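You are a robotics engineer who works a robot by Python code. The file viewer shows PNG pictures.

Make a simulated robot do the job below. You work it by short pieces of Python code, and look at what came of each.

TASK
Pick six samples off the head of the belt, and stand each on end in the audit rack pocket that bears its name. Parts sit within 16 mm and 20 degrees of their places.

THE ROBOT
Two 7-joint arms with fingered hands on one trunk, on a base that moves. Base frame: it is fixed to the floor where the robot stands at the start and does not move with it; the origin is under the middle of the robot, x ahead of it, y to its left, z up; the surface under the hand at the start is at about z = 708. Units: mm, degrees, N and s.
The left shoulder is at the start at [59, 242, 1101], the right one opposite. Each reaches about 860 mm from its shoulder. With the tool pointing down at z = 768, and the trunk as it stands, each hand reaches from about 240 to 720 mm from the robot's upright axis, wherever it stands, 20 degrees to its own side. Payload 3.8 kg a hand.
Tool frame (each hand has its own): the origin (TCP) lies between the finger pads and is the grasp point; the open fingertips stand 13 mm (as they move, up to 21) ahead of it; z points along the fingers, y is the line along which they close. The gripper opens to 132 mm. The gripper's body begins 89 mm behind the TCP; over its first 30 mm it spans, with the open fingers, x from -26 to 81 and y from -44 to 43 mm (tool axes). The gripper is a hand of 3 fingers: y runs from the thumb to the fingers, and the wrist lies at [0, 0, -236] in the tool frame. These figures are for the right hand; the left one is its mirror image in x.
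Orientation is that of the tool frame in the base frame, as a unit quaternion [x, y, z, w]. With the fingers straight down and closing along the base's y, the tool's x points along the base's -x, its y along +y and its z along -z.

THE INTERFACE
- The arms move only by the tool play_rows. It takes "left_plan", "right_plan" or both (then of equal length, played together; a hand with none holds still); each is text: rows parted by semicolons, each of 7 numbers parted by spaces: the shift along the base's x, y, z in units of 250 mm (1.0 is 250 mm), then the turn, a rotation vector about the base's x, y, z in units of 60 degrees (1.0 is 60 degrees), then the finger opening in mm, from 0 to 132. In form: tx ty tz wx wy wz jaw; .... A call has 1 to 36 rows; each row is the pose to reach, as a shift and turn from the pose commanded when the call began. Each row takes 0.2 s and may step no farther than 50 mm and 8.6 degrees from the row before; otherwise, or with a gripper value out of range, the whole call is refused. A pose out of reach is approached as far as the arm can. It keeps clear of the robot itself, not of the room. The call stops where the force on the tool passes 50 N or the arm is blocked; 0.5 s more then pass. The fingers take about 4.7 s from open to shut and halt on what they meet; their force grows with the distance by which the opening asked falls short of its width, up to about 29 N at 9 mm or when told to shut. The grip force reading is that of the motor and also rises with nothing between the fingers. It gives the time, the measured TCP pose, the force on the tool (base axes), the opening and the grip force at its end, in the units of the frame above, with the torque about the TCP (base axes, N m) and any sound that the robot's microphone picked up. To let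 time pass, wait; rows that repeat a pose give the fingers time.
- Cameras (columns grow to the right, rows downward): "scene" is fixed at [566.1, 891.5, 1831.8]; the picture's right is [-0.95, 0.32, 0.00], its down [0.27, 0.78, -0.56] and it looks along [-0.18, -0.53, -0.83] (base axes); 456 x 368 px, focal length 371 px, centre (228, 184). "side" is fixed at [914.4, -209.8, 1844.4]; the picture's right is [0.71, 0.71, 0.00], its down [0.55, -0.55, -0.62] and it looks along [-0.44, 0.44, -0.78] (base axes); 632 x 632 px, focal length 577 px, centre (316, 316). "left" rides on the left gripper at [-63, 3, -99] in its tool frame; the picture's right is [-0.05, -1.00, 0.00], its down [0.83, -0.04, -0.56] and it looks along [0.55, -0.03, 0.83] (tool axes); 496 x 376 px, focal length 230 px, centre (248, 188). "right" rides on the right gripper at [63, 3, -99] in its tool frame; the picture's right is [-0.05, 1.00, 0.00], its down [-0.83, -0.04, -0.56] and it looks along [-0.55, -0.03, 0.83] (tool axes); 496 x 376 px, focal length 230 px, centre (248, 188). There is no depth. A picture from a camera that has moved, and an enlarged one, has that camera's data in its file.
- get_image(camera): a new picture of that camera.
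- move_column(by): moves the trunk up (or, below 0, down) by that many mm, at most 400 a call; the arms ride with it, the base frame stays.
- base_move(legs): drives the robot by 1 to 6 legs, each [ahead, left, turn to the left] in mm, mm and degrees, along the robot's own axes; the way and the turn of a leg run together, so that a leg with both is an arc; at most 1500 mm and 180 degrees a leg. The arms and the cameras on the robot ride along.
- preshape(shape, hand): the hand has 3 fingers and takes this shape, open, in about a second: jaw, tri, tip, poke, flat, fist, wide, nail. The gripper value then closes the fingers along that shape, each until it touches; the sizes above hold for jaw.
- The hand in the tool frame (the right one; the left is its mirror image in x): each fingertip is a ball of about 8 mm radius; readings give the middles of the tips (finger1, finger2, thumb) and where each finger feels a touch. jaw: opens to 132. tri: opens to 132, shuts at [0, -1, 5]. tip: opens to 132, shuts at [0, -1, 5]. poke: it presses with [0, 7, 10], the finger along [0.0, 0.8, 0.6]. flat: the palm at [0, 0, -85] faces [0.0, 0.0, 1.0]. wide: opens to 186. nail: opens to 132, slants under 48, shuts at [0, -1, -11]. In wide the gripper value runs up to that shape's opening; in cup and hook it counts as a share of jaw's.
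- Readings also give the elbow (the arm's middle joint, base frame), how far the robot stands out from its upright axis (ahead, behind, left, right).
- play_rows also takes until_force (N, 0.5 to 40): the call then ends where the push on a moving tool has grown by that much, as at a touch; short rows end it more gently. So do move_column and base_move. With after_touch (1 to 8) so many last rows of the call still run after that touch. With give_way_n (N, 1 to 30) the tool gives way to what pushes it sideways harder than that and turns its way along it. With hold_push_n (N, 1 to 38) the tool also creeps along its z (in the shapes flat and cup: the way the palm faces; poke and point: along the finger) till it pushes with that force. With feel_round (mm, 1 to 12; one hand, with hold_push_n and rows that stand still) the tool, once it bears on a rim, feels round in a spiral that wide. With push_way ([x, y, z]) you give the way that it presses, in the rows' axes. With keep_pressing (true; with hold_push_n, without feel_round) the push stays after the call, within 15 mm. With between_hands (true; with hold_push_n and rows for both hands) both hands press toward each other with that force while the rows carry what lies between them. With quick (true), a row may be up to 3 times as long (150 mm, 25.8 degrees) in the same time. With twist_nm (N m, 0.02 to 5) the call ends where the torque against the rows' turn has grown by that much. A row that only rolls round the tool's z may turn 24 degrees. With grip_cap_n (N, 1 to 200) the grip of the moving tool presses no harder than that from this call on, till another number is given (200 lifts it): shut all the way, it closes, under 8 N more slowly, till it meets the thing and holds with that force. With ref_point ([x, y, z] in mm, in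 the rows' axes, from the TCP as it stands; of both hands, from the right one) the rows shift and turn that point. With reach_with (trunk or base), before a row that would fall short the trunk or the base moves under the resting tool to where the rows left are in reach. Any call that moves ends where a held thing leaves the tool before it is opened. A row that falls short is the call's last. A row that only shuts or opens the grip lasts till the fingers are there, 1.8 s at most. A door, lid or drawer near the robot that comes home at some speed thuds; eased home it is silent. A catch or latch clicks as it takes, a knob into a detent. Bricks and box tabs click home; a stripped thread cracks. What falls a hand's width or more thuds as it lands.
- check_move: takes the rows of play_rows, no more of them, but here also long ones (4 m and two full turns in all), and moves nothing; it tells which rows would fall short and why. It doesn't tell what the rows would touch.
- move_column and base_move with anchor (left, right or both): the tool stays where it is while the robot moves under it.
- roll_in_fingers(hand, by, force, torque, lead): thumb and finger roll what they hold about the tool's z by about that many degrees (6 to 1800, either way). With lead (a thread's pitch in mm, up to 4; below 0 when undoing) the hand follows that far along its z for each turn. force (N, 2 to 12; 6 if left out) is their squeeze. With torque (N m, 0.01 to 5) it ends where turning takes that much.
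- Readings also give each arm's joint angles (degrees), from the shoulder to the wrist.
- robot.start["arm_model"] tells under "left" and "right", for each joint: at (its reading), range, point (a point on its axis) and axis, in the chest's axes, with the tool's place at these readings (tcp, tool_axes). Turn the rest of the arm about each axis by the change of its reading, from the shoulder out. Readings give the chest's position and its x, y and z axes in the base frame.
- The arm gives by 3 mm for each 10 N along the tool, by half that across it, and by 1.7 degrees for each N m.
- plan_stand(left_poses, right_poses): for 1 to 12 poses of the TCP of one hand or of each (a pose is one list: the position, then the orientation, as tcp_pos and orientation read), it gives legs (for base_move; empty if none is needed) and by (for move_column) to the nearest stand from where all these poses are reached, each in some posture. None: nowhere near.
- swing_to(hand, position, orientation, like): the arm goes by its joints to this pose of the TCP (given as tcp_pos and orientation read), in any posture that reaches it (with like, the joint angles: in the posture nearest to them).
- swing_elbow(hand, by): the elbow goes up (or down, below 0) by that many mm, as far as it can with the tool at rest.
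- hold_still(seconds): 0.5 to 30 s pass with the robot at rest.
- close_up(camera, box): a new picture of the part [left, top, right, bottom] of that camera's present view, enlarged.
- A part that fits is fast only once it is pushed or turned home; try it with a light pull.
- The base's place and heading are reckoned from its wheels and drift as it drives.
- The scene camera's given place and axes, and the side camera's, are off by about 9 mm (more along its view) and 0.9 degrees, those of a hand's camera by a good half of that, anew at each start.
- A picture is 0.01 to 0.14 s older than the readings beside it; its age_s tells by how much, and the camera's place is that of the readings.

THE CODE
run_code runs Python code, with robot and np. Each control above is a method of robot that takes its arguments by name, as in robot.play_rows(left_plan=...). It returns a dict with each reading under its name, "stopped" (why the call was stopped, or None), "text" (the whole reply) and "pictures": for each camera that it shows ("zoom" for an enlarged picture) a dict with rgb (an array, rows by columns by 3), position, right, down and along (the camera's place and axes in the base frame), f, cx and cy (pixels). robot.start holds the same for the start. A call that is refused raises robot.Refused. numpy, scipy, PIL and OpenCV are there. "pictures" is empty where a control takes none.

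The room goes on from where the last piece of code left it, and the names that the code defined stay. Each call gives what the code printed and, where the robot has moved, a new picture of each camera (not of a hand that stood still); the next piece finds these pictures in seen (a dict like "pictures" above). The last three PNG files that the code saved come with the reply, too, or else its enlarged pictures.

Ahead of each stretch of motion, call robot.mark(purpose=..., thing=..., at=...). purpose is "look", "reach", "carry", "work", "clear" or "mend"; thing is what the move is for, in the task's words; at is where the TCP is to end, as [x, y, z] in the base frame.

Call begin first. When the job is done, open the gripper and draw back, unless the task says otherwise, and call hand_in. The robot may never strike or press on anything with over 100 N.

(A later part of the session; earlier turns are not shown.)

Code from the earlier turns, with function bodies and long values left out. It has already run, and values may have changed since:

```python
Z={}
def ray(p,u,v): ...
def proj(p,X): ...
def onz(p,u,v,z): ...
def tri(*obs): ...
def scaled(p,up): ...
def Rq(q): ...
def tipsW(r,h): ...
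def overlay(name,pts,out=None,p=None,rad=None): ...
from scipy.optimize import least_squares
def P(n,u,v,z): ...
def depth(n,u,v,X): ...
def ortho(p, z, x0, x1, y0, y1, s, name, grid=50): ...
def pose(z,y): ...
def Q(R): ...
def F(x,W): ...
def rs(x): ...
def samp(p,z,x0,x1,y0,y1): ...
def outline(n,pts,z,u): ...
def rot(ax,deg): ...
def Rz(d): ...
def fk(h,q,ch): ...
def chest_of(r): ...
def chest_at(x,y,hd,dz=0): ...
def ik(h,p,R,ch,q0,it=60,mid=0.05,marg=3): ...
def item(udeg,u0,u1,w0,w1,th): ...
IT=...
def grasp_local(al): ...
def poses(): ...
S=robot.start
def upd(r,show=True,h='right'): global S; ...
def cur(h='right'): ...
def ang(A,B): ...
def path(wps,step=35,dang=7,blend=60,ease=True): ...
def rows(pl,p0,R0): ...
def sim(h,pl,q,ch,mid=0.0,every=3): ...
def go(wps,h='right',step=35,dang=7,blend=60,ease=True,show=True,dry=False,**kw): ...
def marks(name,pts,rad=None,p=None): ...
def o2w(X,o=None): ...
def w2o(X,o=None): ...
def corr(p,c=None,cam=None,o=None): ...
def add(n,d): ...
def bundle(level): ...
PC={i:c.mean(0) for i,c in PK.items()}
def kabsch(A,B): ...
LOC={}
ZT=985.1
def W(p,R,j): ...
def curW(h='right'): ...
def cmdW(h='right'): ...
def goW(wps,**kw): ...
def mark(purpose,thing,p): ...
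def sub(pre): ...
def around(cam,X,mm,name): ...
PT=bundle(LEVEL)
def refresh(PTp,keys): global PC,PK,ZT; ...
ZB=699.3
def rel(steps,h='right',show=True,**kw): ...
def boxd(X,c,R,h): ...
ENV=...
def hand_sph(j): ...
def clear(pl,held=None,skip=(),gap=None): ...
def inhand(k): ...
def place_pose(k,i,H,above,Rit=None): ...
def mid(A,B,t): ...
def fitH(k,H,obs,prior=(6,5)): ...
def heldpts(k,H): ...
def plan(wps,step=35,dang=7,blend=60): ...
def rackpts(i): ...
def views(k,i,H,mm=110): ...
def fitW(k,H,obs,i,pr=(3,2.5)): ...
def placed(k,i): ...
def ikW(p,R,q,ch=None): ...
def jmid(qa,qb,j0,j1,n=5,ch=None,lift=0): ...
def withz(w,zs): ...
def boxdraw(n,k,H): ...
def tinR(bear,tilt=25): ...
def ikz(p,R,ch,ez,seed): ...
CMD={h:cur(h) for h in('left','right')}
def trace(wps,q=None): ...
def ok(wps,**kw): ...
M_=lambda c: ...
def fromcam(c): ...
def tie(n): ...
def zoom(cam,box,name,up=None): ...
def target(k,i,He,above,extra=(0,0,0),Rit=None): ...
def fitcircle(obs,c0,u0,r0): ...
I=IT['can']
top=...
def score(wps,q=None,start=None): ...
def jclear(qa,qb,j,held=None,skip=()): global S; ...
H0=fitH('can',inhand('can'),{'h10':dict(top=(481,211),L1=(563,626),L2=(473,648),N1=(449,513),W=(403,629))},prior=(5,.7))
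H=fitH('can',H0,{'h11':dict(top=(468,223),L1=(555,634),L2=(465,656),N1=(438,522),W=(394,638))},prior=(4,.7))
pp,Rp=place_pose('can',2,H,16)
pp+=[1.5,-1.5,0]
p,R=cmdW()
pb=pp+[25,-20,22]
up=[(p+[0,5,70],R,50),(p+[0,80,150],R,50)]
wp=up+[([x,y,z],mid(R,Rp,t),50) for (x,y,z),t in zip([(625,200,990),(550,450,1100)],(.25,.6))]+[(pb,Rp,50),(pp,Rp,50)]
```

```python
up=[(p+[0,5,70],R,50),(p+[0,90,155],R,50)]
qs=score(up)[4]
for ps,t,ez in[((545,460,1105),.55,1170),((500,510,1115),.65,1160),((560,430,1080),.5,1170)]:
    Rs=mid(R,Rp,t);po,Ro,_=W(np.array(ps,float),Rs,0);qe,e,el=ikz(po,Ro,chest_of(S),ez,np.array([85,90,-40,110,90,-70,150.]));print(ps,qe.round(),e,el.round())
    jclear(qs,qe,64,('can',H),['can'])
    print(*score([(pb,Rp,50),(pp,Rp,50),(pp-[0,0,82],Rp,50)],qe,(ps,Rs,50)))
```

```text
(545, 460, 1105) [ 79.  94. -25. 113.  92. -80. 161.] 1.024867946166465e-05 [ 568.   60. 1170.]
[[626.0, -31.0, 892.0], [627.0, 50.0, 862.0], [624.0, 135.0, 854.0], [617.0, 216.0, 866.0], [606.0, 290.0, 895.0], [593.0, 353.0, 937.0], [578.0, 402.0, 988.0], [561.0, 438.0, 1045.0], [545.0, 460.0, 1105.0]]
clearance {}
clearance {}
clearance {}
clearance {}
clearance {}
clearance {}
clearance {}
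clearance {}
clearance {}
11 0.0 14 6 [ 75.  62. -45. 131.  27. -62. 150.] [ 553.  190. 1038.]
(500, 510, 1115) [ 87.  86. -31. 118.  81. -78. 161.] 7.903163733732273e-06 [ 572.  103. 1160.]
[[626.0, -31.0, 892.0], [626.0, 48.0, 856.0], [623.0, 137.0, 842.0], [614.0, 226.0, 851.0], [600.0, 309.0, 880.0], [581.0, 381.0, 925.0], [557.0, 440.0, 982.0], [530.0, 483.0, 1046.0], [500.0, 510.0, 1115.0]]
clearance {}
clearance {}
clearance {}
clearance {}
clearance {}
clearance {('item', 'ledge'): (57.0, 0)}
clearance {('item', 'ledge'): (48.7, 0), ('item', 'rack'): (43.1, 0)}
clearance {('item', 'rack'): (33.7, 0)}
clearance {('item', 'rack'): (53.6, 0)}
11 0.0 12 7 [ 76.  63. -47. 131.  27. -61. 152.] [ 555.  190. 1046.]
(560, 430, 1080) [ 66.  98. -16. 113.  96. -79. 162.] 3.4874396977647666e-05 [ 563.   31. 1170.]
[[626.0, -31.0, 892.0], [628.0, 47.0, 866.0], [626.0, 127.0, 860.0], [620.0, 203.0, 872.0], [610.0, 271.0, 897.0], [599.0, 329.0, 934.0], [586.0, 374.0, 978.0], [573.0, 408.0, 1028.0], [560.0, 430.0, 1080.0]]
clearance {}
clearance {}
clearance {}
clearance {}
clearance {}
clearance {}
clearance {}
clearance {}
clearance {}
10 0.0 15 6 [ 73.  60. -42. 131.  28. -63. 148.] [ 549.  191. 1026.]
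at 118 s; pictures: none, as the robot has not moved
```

```python
mark('carry','lemon can',pp-[0,0,80])
r=goW(up,step=26,blend=30)
zoom('right',[110,70,410,297],'h11');marks('h11',heldpts('can',H))
```

```text
stopped: None t 120.0
   right_tcp_pos [634.5, -26.1, 889.7]
   right_orientation [0.966, -0.179, -0.186, -0.034]
   right_ft_force [-0.1, 0.4, 0.2]
   right_wrist_torque [0.03, 0.02, 0.0]
   right_finger_gap 60.0
   right_grasp_force 11.0
   right_shape jaw
   right_fingertips [[12.6, 32.7, 4.9], [-12.0, 34.2, 5.2], [0.6, -44.4, 3.7]]
   right_touch [[11.3, 27.2, 5.4], [-11.1, 27.5, 7.0], [0.6, -36.7, 3.8]]
   right_joint angles [-52.7, 74.0, 61.9, 85.8, 113.5, -96.3, 141.2]
   right_elbow [446.8, -178.4, 1144.0]
   right joints allow a turn about the tool's z of [30.0, -310.0]
   trunk travel left (down, up) [-410.0, 72.0]
   robot x, y, heading [8.8, 151.4, 60.8]
   chest position [23.4, 174.3, 1110.7]
err [ 1.4 -0.9 -0.3] 0.22
h11 can_L1 [554. 634.]
h11 can_W [396. 637.]
h11 can_d [494. 460.]
h11 can_top [467. 221.]
h11 can_N1 [438. 524.]
h11 can_N2 [532. 492.]
h11 can_L2 [465. 656.]
at 120 s; pictures: scene, right, side, h11.png
```

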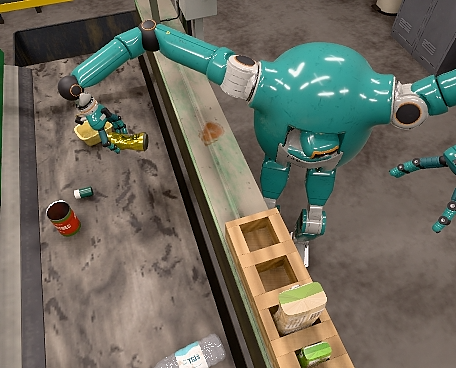

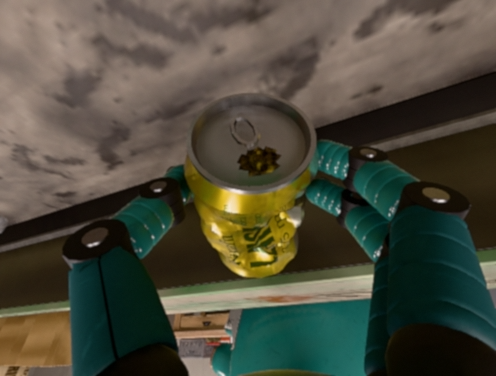

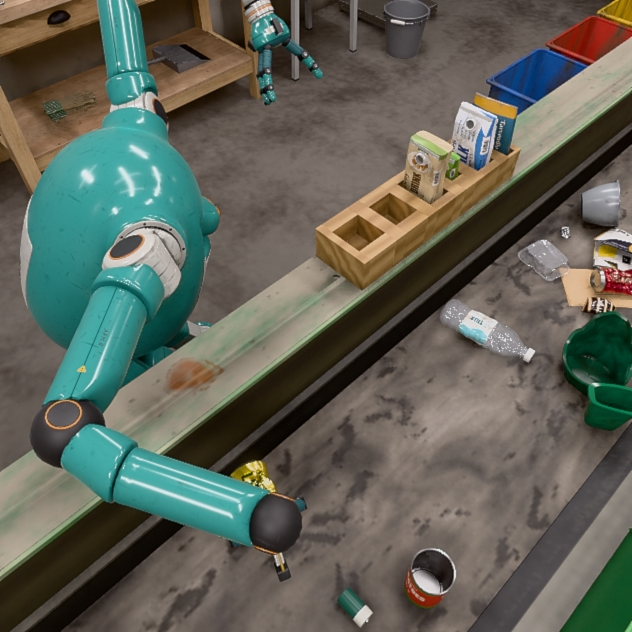

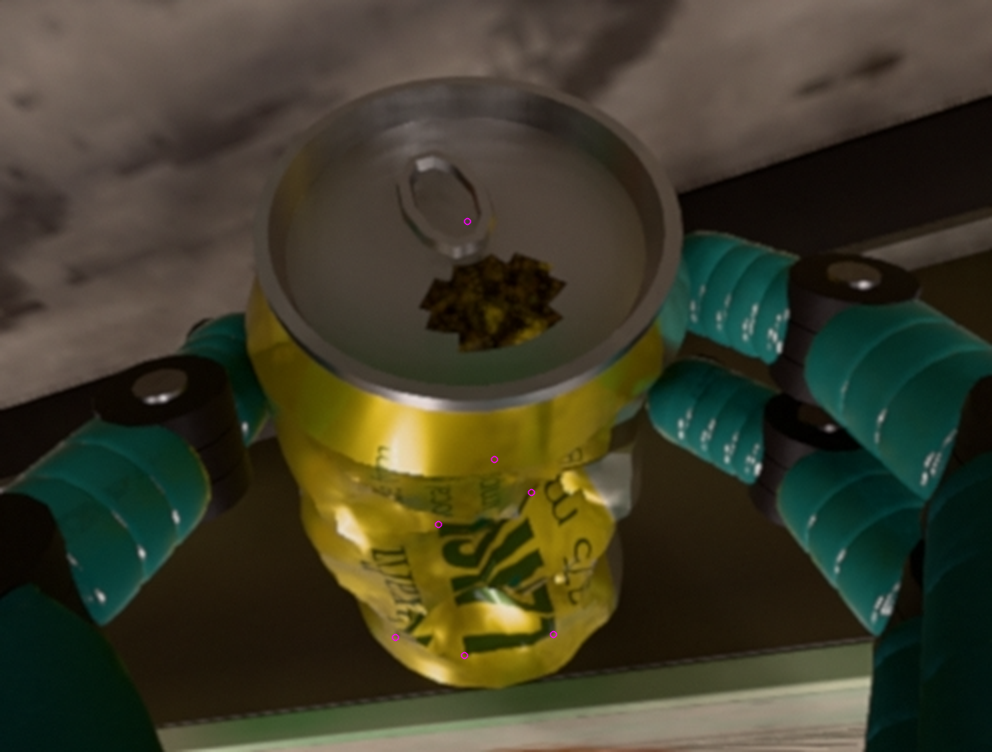

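```python
ps=np.array([545,460,1105.]);Rs=mid(R,Rp,.55);po,Ro,_=W(ps,Rs,0);qe,e,el=ikz(po,Ro,chest_of(S),1178,np.array([85,90,-40,110,90,-70,150.]))
r=upd(robot.swing_to(hand='right',position=[float(a) for a in po],orientation=Q(Ro),like=[float(a) for a in qe]),show=False)
print(r['stopped'],S['right_joint angles'],qe,S['right_finger_gap']);assert not r['stopped'] and S['right_finger_gap']>55
CMD['right']=(po,Ro)
wp=[(pb,Rp,50),(pp,Rp,50)];clear(plan(wp,10,1.75,30),('can',H),['can'],64)
assert ok(wp+[(pp-[0,0,82],Rp,50)],step=30,blend=30)
r=goW(wp,step=30,blend=30)
views('can',2,H,85)
```

```text
None [79.9, 94.9, -26.7, 113.0, 92.6, -78.6, 160.6] [ 82.254  95.544 -28.898 112.94   93.232 -78.091 160.81 ] 60.0
clearance {('item', 'rack'): (15.9, 39), ('item', 'oat'): (42.7, 39), ('hand', 'oat'): (56.1, 39)}
every row is in reach
stopped: None t 128.0
   right_tcp_pos [342.9, 612.4, 1098.1]
   right_orientation [0.586, 0.584, 0.398, -0.397]
   right_ft_force [1.0, -0.1, 0.5]
   right_wrist_torque [-0.01, -0.02, -0.01]
   right_finger_gap 60.0
   right_grasp_force 11.2
   right_shape jaw
   right_fingertips [[12.6, 32.7, 4.9], [-12.0, 34.2, 5.2], [0.6, -44.4, 3.7]]
   right_touch [[11.1, 26.9, 5.1], [-10.9, 28.8, 7.2], [-0.3, -36.7, 4.5]]
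   right_joint angles [86.3, 65.3, -40.9, 130.1, 41.9, -66.4, 148.5]
   right_elbow [557.2, 208.8, 1090.3]
   right joints allow a turn about the tool's z of [110.0, -360.0]
   trunk travel left (down, up) [-410.0, 72.0]
   robot x, y, heading [8.8, 151.4, 60.8]
   chest position [22.7, 174.8, 1111.0]
err [0.  0.1 0.2] 0.31
vS can_L1 [452. 638.]
vS can_W [303. 533.]
vS can_d [429. 203.]
vS can_top [534.  50.]
vS can_N1 [392. 309.]
vS can_N2 [480. 335.]
vS can_L2 [351. 594.]
vS 2mm [158. 672.]
vS 2mp [412. 500.]
vS 2pp [744. 709.]
vS 2pm [490. 891.]
vL can_L1 [362. 443.]
vL can_W [355. 383.]
vL can_N1 [341. 725.]
vL can_L2 [335. 402.]
vL 2mm [300. 111.]
vL 2mp [723. 132.]
vL 2pp [675. 325.]
vL 2pm [318. 307.]
vH can_L1 [521. 502.]
vH can_W [363. 505.]
vH can_d [461. 328.]
vH can_top [434.  89.]
vH can_N1 [405. 392.]
vH can_N2 [499. 360.]
vH can_L2 [431. 523.]
vH 2mm [296. 596.]
vH 2mp [314. 354.]
vH 2pp [574. 345.]
vH 2pm [610. 588.]
at 128 s; pictures: scene, right, side, vS.png, vL.png, vH.png
```

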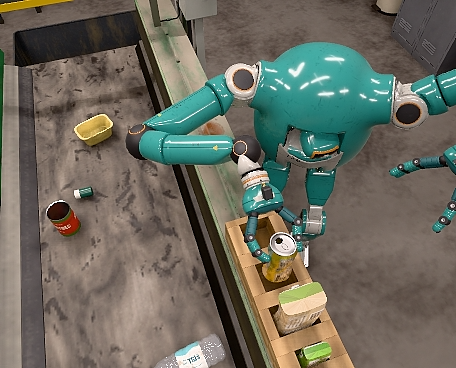

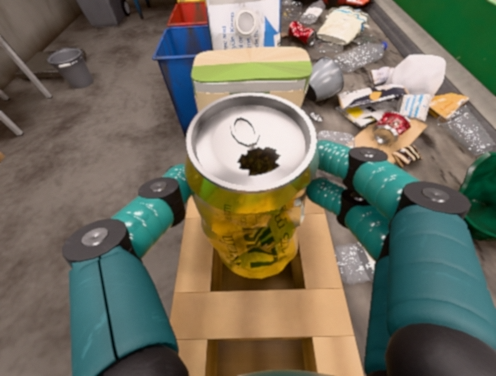

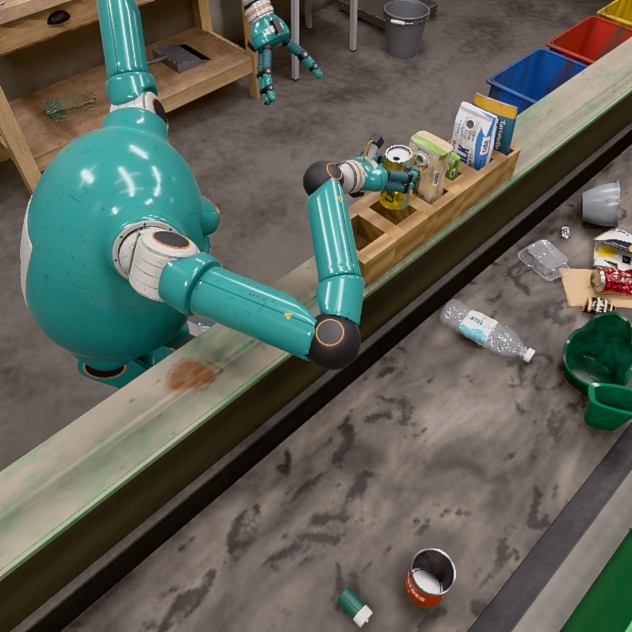

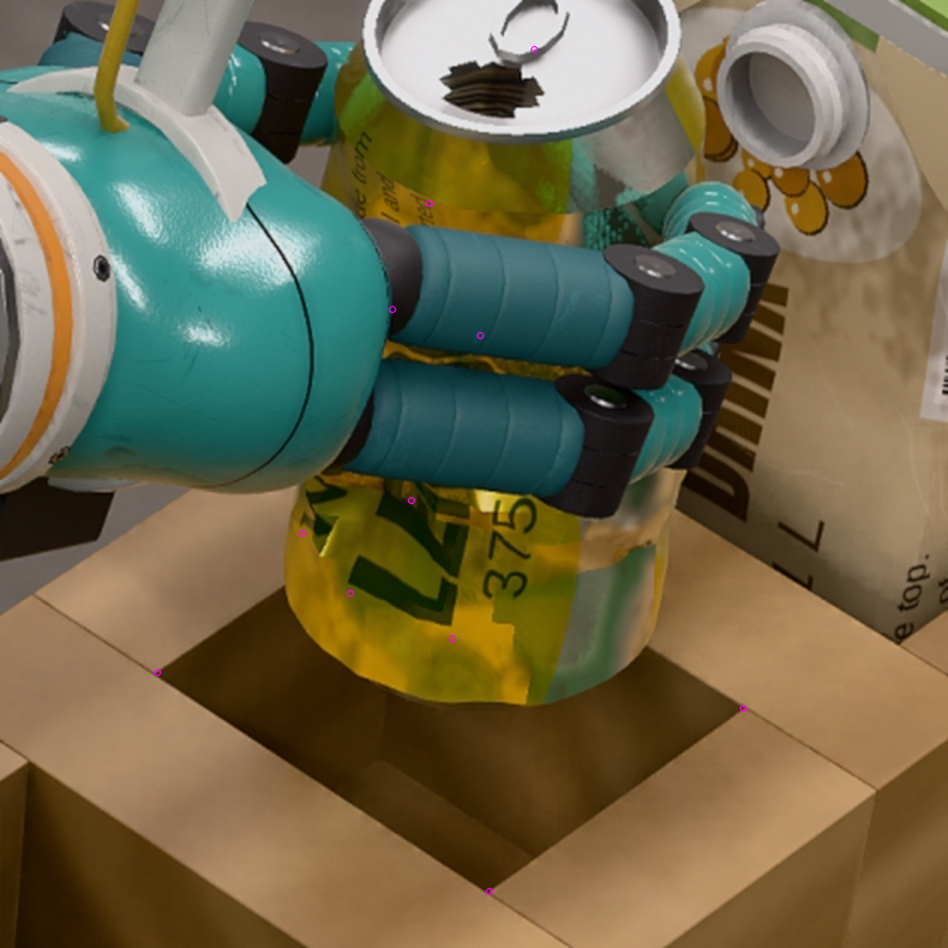

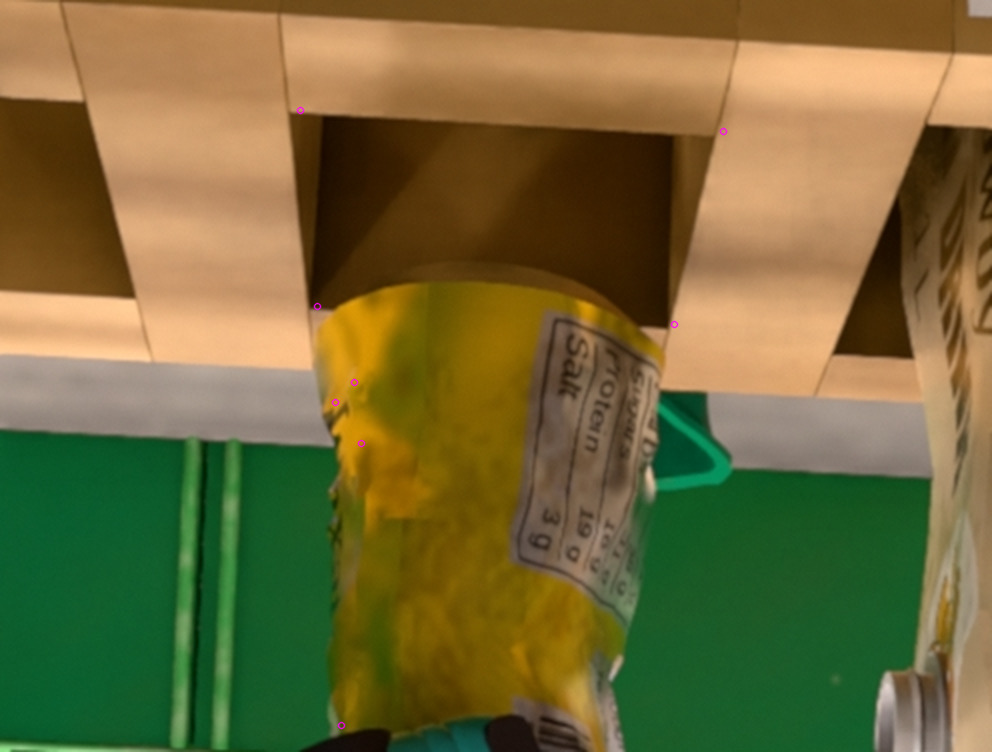

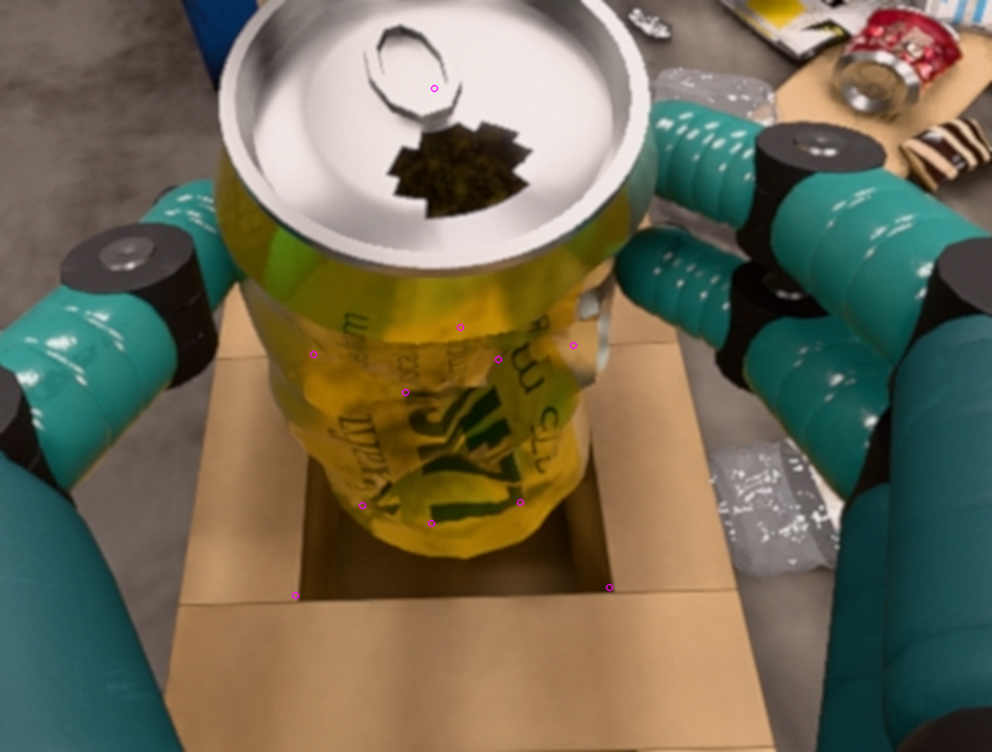

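```python
He=fitW('can',H,{'vS':dict(L1=(452,628),L2=(349,584),W=(301,527),top=(522,37)),
'vL':{'2mm':(290,113),'2mp':(717,136),'2pm':(309,309),'2pp':(668,328)},
'vH':{**dict(top=(435,91),L1=(522,502),L2=(431,522),N1=(405,391),W=(361,504)),'2mm':(298,602),'2pm':(613,593)}},2)
def onax(n,u,v,k,val):
    o,d=ray(corr(Z[n]),u,v);return (o+d*(val-o[k])/d[k]).round(1)
print('pocket y',[onax('vL',*uv,2,ZT) for uv in[(290,113),(309,309),(717,136),(668,328)]])
print('can y',[onax('vL',*uv,0,342) for uv in[(314,345),(328,480),(329,700),(665,360),(655,480),(640,580),(622,700)]])
print('pocket x',[onax('vH',*uv,2,ZT) for uv in[(298,602),(613,593)]])
print('can x',[onax('vH',*uv,1,614) for uv in[(320,470),(290,420),(268,370),(588,455),(590,400),(610,355),(612,280)]])
around('scene',PC[2]+[0,0,45],80,'vC');boxdraw('vC','can',He)
```

```text
dH [ 0.297 -0.027 -0.261 -0.088  0.285 -0.007] hand err [-2.326  0.804  0.495  0.253 -0.807 -0.132] left [ 0.314  1.401 -0.79 ] 
res mm [-0.1  0.   0.2  0.1  0.1 -0.4  0.1  0.2  0.3  0.1 -0.4 -0.2  0.3  0.1 -0.  -0.1 -0.2 -0.2 -0.3 -0.1  0.   0.2 -0.   0.3  0.3  0.1  0.1 -0.3  0.   0.1]
bottom-pocket [ 0.1  0.2 17. ] centre-pocket [-0.6 -0.5 81.5] rot err [ 0.6  -0.55 -0.2 ]
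pocket y [array([302.4, 576.9, 985.4]), array([384.1, 575.2, 985.4]), array([303.4, 649.3, 985.4]), array([385.4, 647.2, 985.4])]
can y [array([ 342. ,  580.2, 1010.7]), array([ 342. ,  584.3, 1036.5]), array([ 342.,  587., 1077.]), array([ 342. ,  643.9, 1010.5]), array([ 342. ,  642.7, 1033.8]), array([ 342. ,  640.5, 1052.6]), array([ 342. ,  637.9, 1074.7])]
pocket x [array([301. , 577.3, 985.4]), array([383.2, 575.8, 985.4])]
can x [array([304.6, 614. , 981.2]), array([ 302.9,  614. , 1018.4]), array([ 303.4,  614. , 1046.5]), array([383.3, 614. , 982. ]), array([ 378.7,  614. , 1020.9]), array([ 380.1,  614. , 1044.7]), array([ 375.7,  614. , 1075.8])]
at 128 s; pictures: vC.png
```

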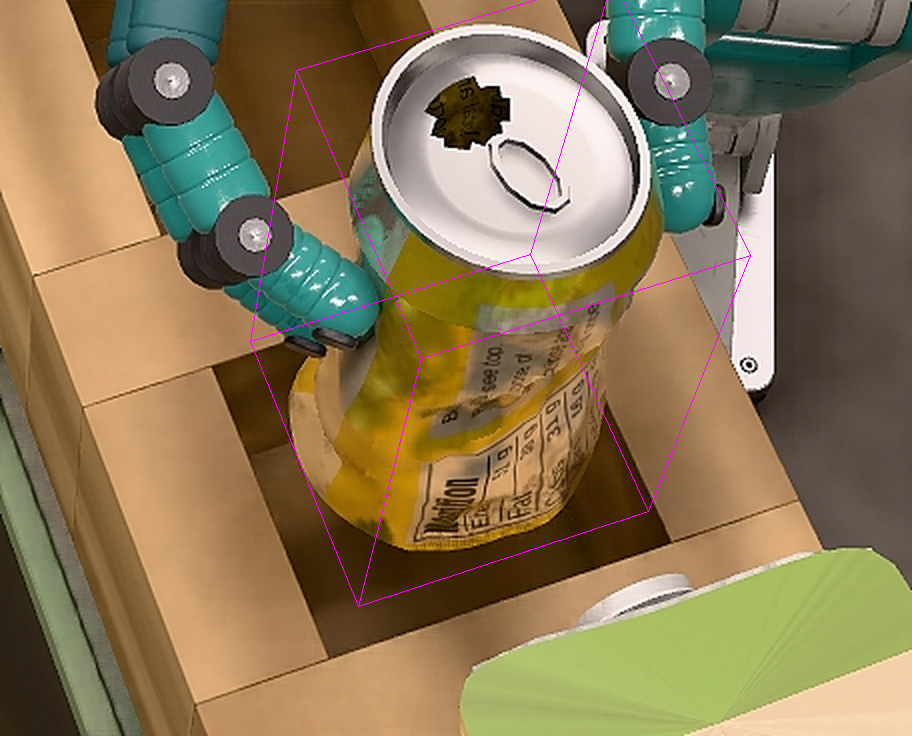

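```python
pp,Rp=target('can',2,He,6,(0.3,0,0))
r=goW([(pp,Rp,50),(pp-[0,0,76],Rp,50)],step=5,blend=3,ease=False,until_force=3)
p,R=curW();print(p,'bottom z',(p+R@He[0])[2]-IT['can']['L']/2)
around('scene',PC[2]+[0,0,30],80,'vC');around('left',PC[2]+[0,-20,30],100,'vL');
```

```text
stopped: stopped in row 18 (right hand): the force on the tool changed by as much as was asked; the commanded pose now lies on the row's line, as far along as the tool got t 132.4
   right_tcp_pos [343.0, 613.2, 1014.8]
   right_orientation [0.587, 0.585, 0.395, -0.396]
   right_ft_force [-0.7, -0.4, 1.2]
   right_wrist_torque [0.04, 0.0, -0.01]
   right_finger_gap 60.0
   right_grasp_force 10.5
   right_shape jaw
   right_fingertips [[12.6, 32.7, 4.9], [-12.0, 34.2, 5.2], [0.6, -44.4, 3.7]]
   right_touch [[11.1, 27.2, 4.8], [-11.5, 28.9, 6.9], [-0.5, -36.9, 3.9]]
   right_joint angles [75.8, 63.0, -45.7, 131.0, 27.8, -61.4, 151.5]
   right_elbow [555.2, 191.7, 1040.2]
   right joints allow a turn about the tool's z of [110.0, -360.0]
   trunk travel left (down, up) [-410.0, 72.0]
   robot x, y, heading [8.8, 151.4, 60.8]
   chest position [21.6, 174.4, 1110.5]
   stopped in row 18 (right hand) the force on the tool changed by as much as was asked; the commanded pose now lies on the row's line, as far along as the tool got
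err [-1.   0.1  4.1] 0.33
[ 347.179  611.244 1014.8  ] bottom z 919.1588024206358
at 132 s; pictures: scene, right, side, vC.png, vL.png
```

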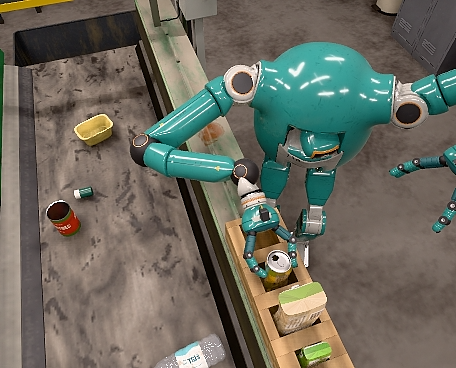

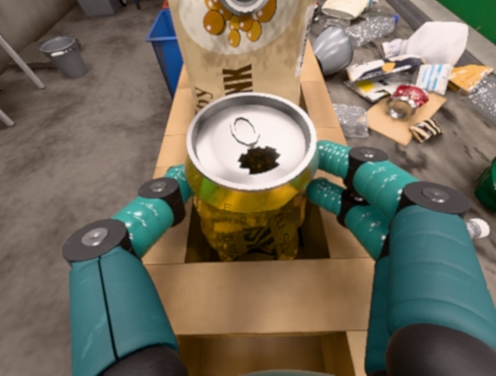

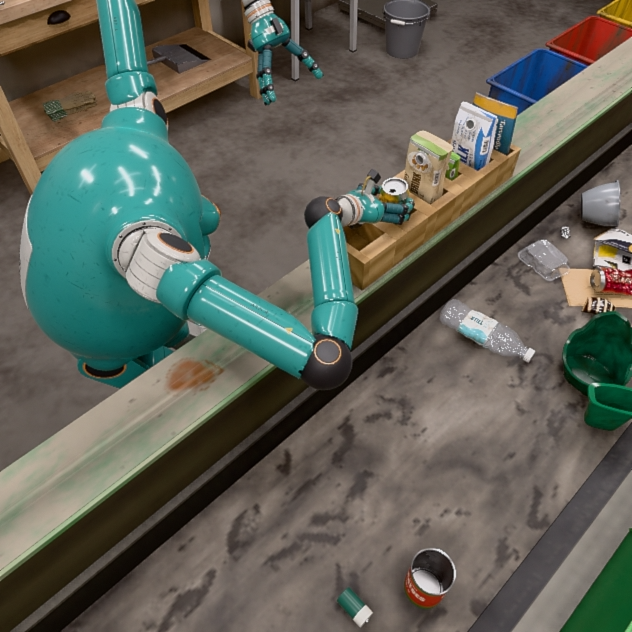

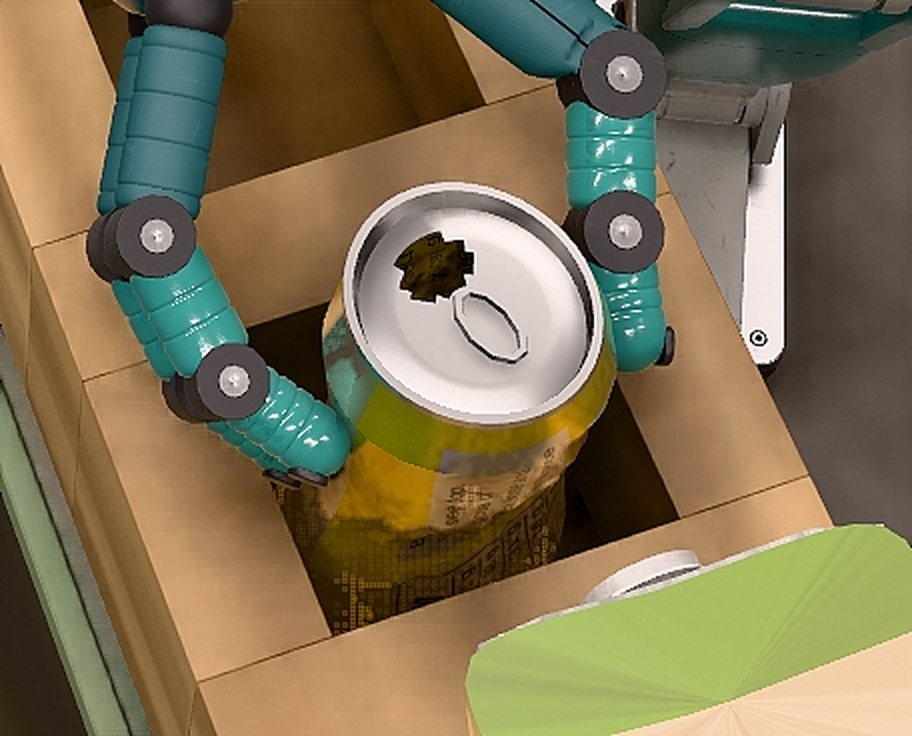

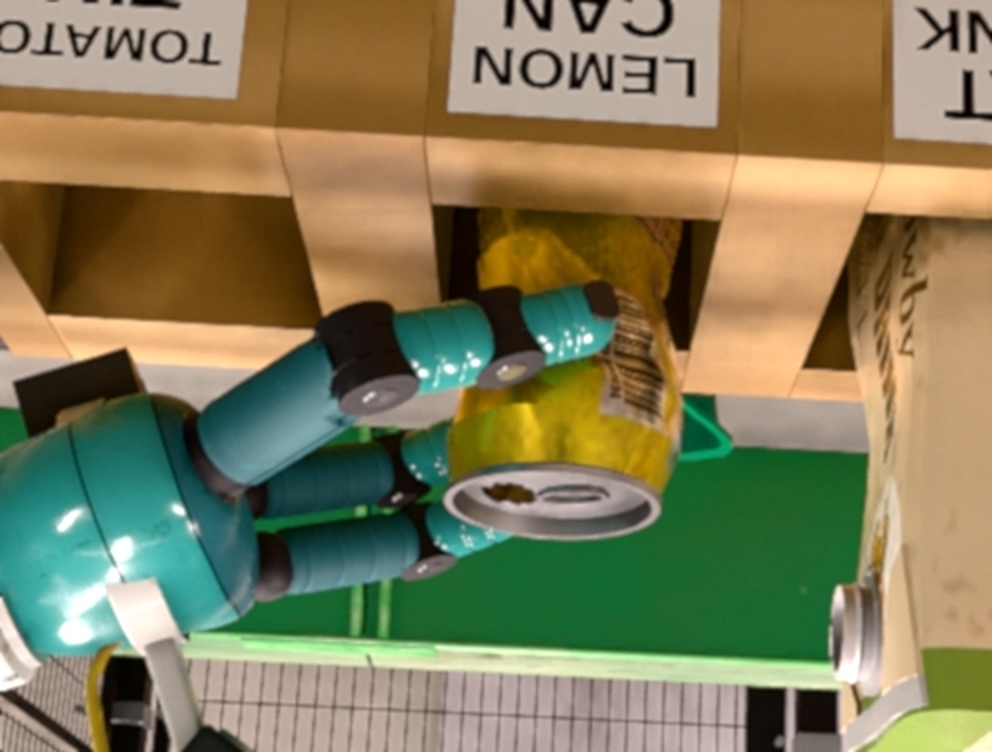

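```python
p,R=cmdW();pb=p+[0,-45,70]
mark('clear','lemon can',pb)
r=rel([([0,0,0],96)],show=False);print(S['right_finger_gap'],S.get('right_touch'))
assert ok([(pb,R,104)],step=25)
r=goW([(pb,R,104)],step=25,show=False);assert not r['stopped']
placed('can',2)
ez_=np.array([0,0,1.])
tt=fitcircle({'tinS':[(257,380),(480,138),(767,430),(560,662),(330,568),(700,590),(690,225),(330,195)],'tinC':[(178,300),(240,170),(420,93),(540,135),(579,225),(480,385),(320,425),(215,390)],'tinH':[(349,590),(400,660),(510,686),(650,650),(704,570),(560,472)]},np.array([869,124,809.]),ez_,38)
print([P('tinS',*uv,ZB+2) for uv in[(183,540),(250,735),(420,822),(580,760)]],[P('tinC',*uv,ZB+1) for uv in[(430,645),(540,678),(670,630),(743,510)]])
tc=tt[0];ENV['tin']=(np.array([tc[0],tc[1],754.]),np.eye(3),np.array([27,27,55.]))
p,R=cmdW()
for bear in(20,35,50):
    Rg=tinR(bear,22);pg=np.array([tc[0],tc[1],791.])-Rg[:,2]*4.5*[1,1,0]
    wp=[([530,470,1070],mid(R,Rg,.35),108),([740,240,940],mid(R,Rg,.8),110),(pg+[-8,0,70],Rg,110),(pg,Rg,110)]
    print(bear,*score(wp))
```

```text
96.4 None
every row is in reach
err [ 0.5 -0.7 -2.8] 0.11
[869.258 124.394 809.199] [-0.045  0.011  0.999] 38.01884966469465 [0.1 0.4 0.1 0.3 0.6 1.1 0.9 0.3 0.1 0.4 1.  0.1 0.6 0.4 0.2 0.7 0.  0.9 0.2 0.4 0.4 0.3 0.1 0. ]
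[array([840. , 102.7, 701.3]), array([866.4,  87.6, 701.3]), array([893.8,  96.9, 701.3]), array([906.3, 122.3, 701.3])] [array([900.4, 143.1, 700.3]), array([879.5, 158.9, 700.3]), array([852.7, 156.6, 700.3]), array([834.8, 132.6, 700.3])]
20 5 0.0 23 8 [ 52. 105. -73.  68. 119. -35. 104.] [ 554.   -6. 1159.]
35 5 0.0 23 8 [ 58. 104. -83.  64. 137. -35.  73.] [ 555.   -3. 1158.]
50 5 0.0 24 8 [ 62. 102. -90.  56. 153. -41.  45.] [ 559.    4. 1149.]
at 135 s; pictures: scene, right, side
```

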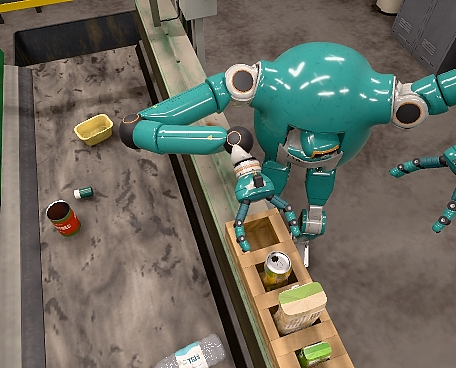

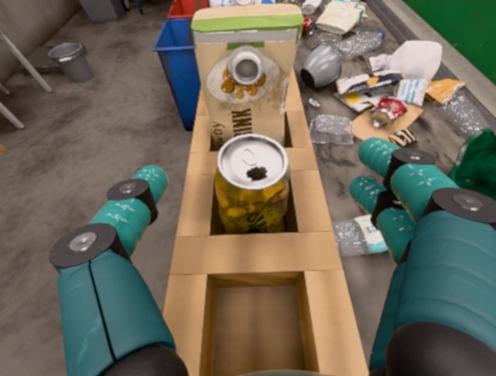

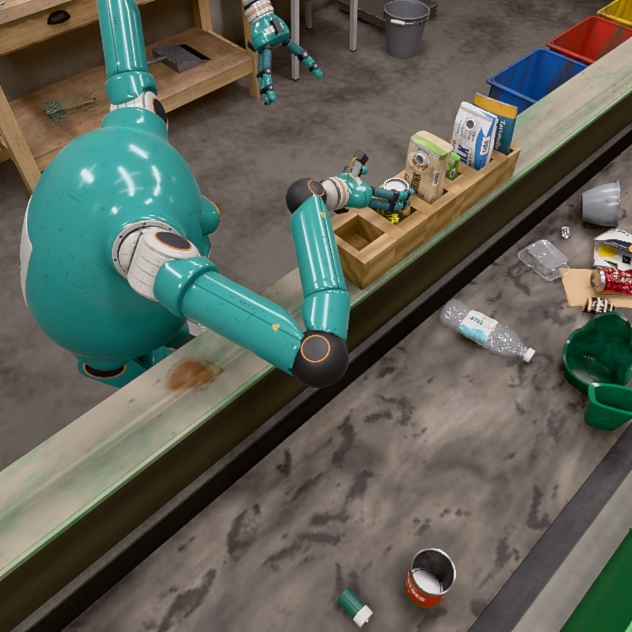

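```python
Rg=tinR(20,22);pg=np.array([tc[0]+.3,tc[1],791.])-Rg[:,2]*4.5*[1,1,0]+[2.5,0.5,0]
wp=[([530,470,1075],mid(R,Rg,.35),108),([740,240,940],mid(R,Rg,.8),112),(pg+[-8,0,70],Rg,112),(pg,Rg,112)]
ENV['tin']=(np.array([tc[0],tc[1],754.]),Rz(20),np.array([38,38,55.]))
clear(plan(wp,10,1.75,40));assert ok(wp,step=36,blend=40)
mark('reach','tomato tin',pg)
r=goW(wp,step=36,blend=40)
def ring(c,r,n=16): return {'c%d'%k:np.array(c)+r*np.array([np.cos(a),np.sin(a),0]) for k,a in enumerate(np.arange(n)*2*np.pi/n)}
import io,contextlib
def qmarks(*a,**k):
    with contextlib.redirect_stdout(io.StringIO()): marks(*a,**k)
zoom('right',[90,50,430,308],'h10');qmarks('h10',ring(tc,38))
around('side',tc,90,'t8');marks('t8',dict(enumerate(o2w(tipsW(S,'right')))),8)
```

```text
clearance {('hand', 'can'): (24.0, 2), ('hand', 'tin'): (16.2, 82), ('hand', 'farrail'): (49.5, 82)}
every row is in reach
stopped: None t 140.8
   right_tcp_pos [874.8, 136.9, 788.8]
   right_orientation [0.966, 0.178, 0.183, -0.036]
   right_ft_force [0.7, -1.0, -0.3]
   right_wrist_torque [-0.02, -0.02, -0.02]
   right_finger_gap 111.8
   right_grasp_force 0.1
   right_shape jaw
   right_fingertips [[12.3, 62.7, 5.7], [-12.5, 63.2, 5.9], [0.6, -64.3, 4.2]]
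   right_joint angles [51.2, 103.4, -72.2, 65.8, 119.5, -36.3, 102.3]
   right_elbow [555.7, -3.0, 1154.4]
   right joints allow a turn about the tool's z of [70.0, -270.0]
   trunk travel left (down, up) [-410.0, 72.0]
   robot x, y, heading [8.8, 151.4, 60.8]
   chest position [22.8, 175.2, 1112.2]
err [ 0.3  1.7 -2.2] 0.56
t8 0 [435. 870.]
t8 1 [310. 826.]
t8 2 [578. 211.]
at 141 s; pictures: scene, right, side, h10.png, t8.png
```

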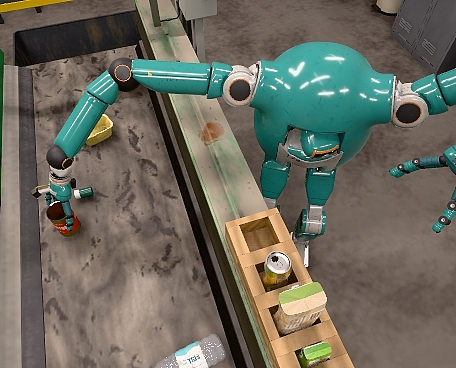

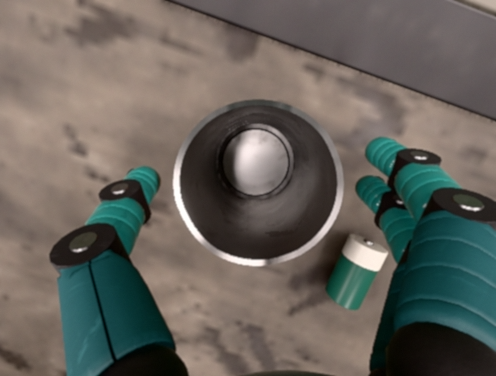

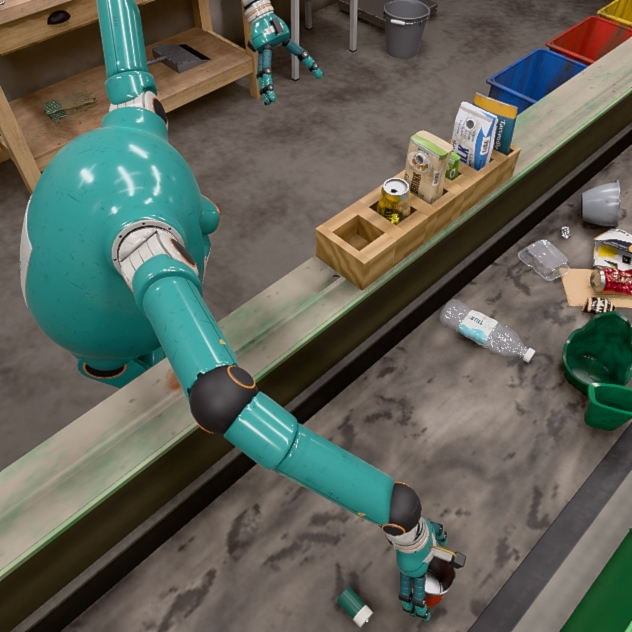

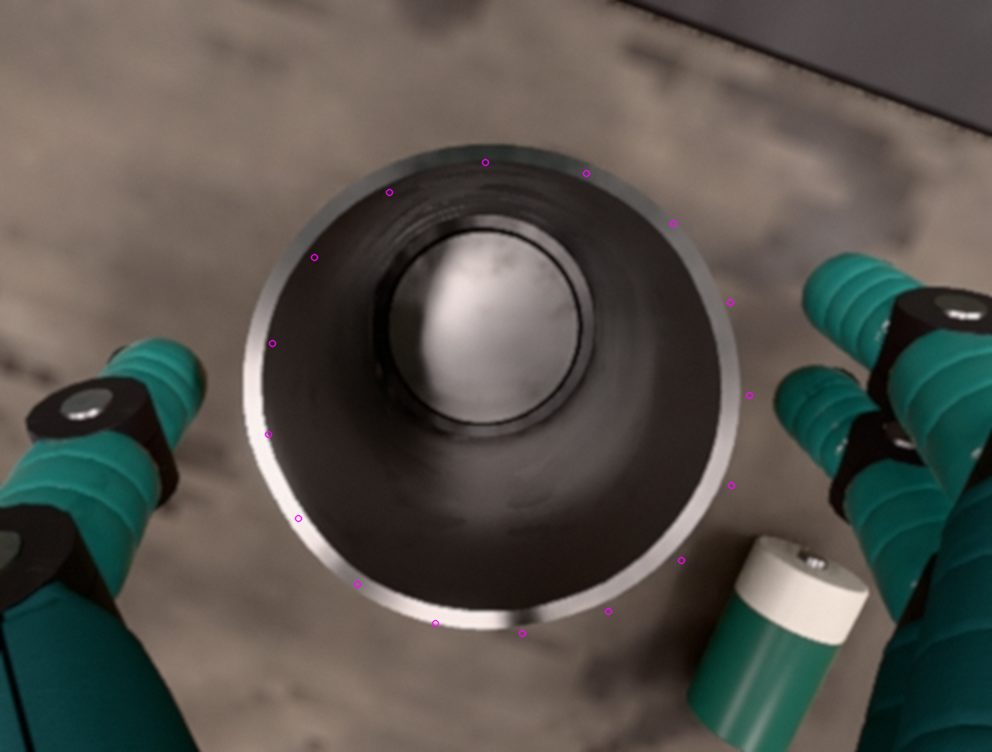

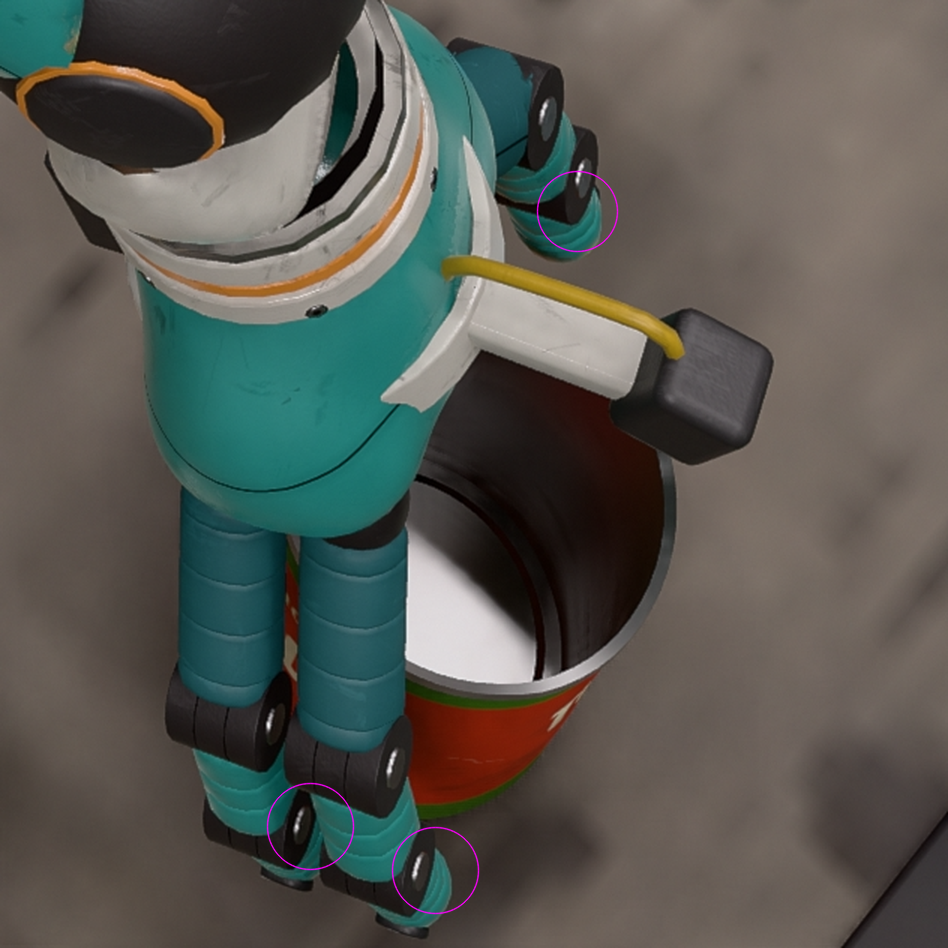

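```python
def fitTin(n,rim,bot,botr=None):
    c=corr(Z[n]);p,R=curW()
    def f(x):
        ax=np.array([x[3],x[4],1.]);ax/=np.linalg.norm(ax);out=[]
        for uv in rim:
            o,d=ray(c,*uv);X=o+d*((x[:3]-o)@ax)/(d@ax);out.append(np.linalg.norm(X-x[:3])-38.2)
        o,d=ray(c,*bot);b=x[:3]-ax*106;X=o+d*((b-o)@ax)/(d@ax);out+=list((X-b)[:2]);return out
    s=least_squares(f,[*(p+[0,0,19]),0,0]);ax=np.array([s.x[3],s.x[4],1.]);ax/=np.linalg.norm(ax)
    print('top',s.x[:3],'axis',ax,'in tool',R.T@(s.x[:3]-p),'grip level',R.T@(s.x[:3]-ax*24-p),np.round(s.fun,1));return R.T@(s.x[:3]-p),R.T@ax
t0=fitTin('h10',[(243,400),(490,143),(741,390),(490,631),(315,218),(668,218),(315,562),(668,559)],(484,326))
r=rel([([0,0,0],55)],grip_cap_n=12)
zoom('right',[90,50,430,308],'h11');around('scene',tc-[0,0,40],85,'t9');qmarks('t9',{**ring(tc,38),**{'b'+k:v for k,v in ring([870.5,124,ZB],36.5).items()}})
```

```text
top [869.927 127.413 811.574] axis [-0.023 -0.006  1.   ] in tool [  8.007  -1.739 -21.315] grip level [-0.255 -1.581  1.217] [-0.2  0.3  0.  -0.  -0.1 -0.2  0.2 -0.   0.  -0. ]
stopped: None t 142.6
   left_mean force [-0.15, -0.17, -0.03]
   right_tcp_pos [875.0, 136.8, 789.3]
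   right_orientation [0.966, 0.178, 0.184, -0.036]
   right_ft_force [0.0, 0.1, 0.1]
   right_mean force [-0.11, -0.12, -0.08]
   right_wrist_torque [-0.01, -0.03, 0.0]
   right_finger_gap 67.1
   right_grasp_force 11.9
   right_shape jaw
   right_fingertips [[12.0, 38.2, 5.0], [-12.3, 37.9, 5.8], [-0.4, -46.0, 3.1]]
   right_touch [[9.4, 31.8, 3.1], [-11.7, 32.4, 5.2], [0.1, -40.4, 4.6]]
   right_joint angles [51.2, 103.5, -72.2, 65.9, 119.4, -36.2, 102.4]
   right_elbow [555.7, -3.0, 1154.4]
   right joints allow a turn about the tool's z of [70.0, -270.0]
   trunk travel left (down, up) [-410.0, 72.0]
   robot x, y, heading [8.8, 151.4, 60.8]
   chest position [22.7, 175.2, 1112.2]
at 143 s; pictures: scene, right, side, h11.png, t9.png
```

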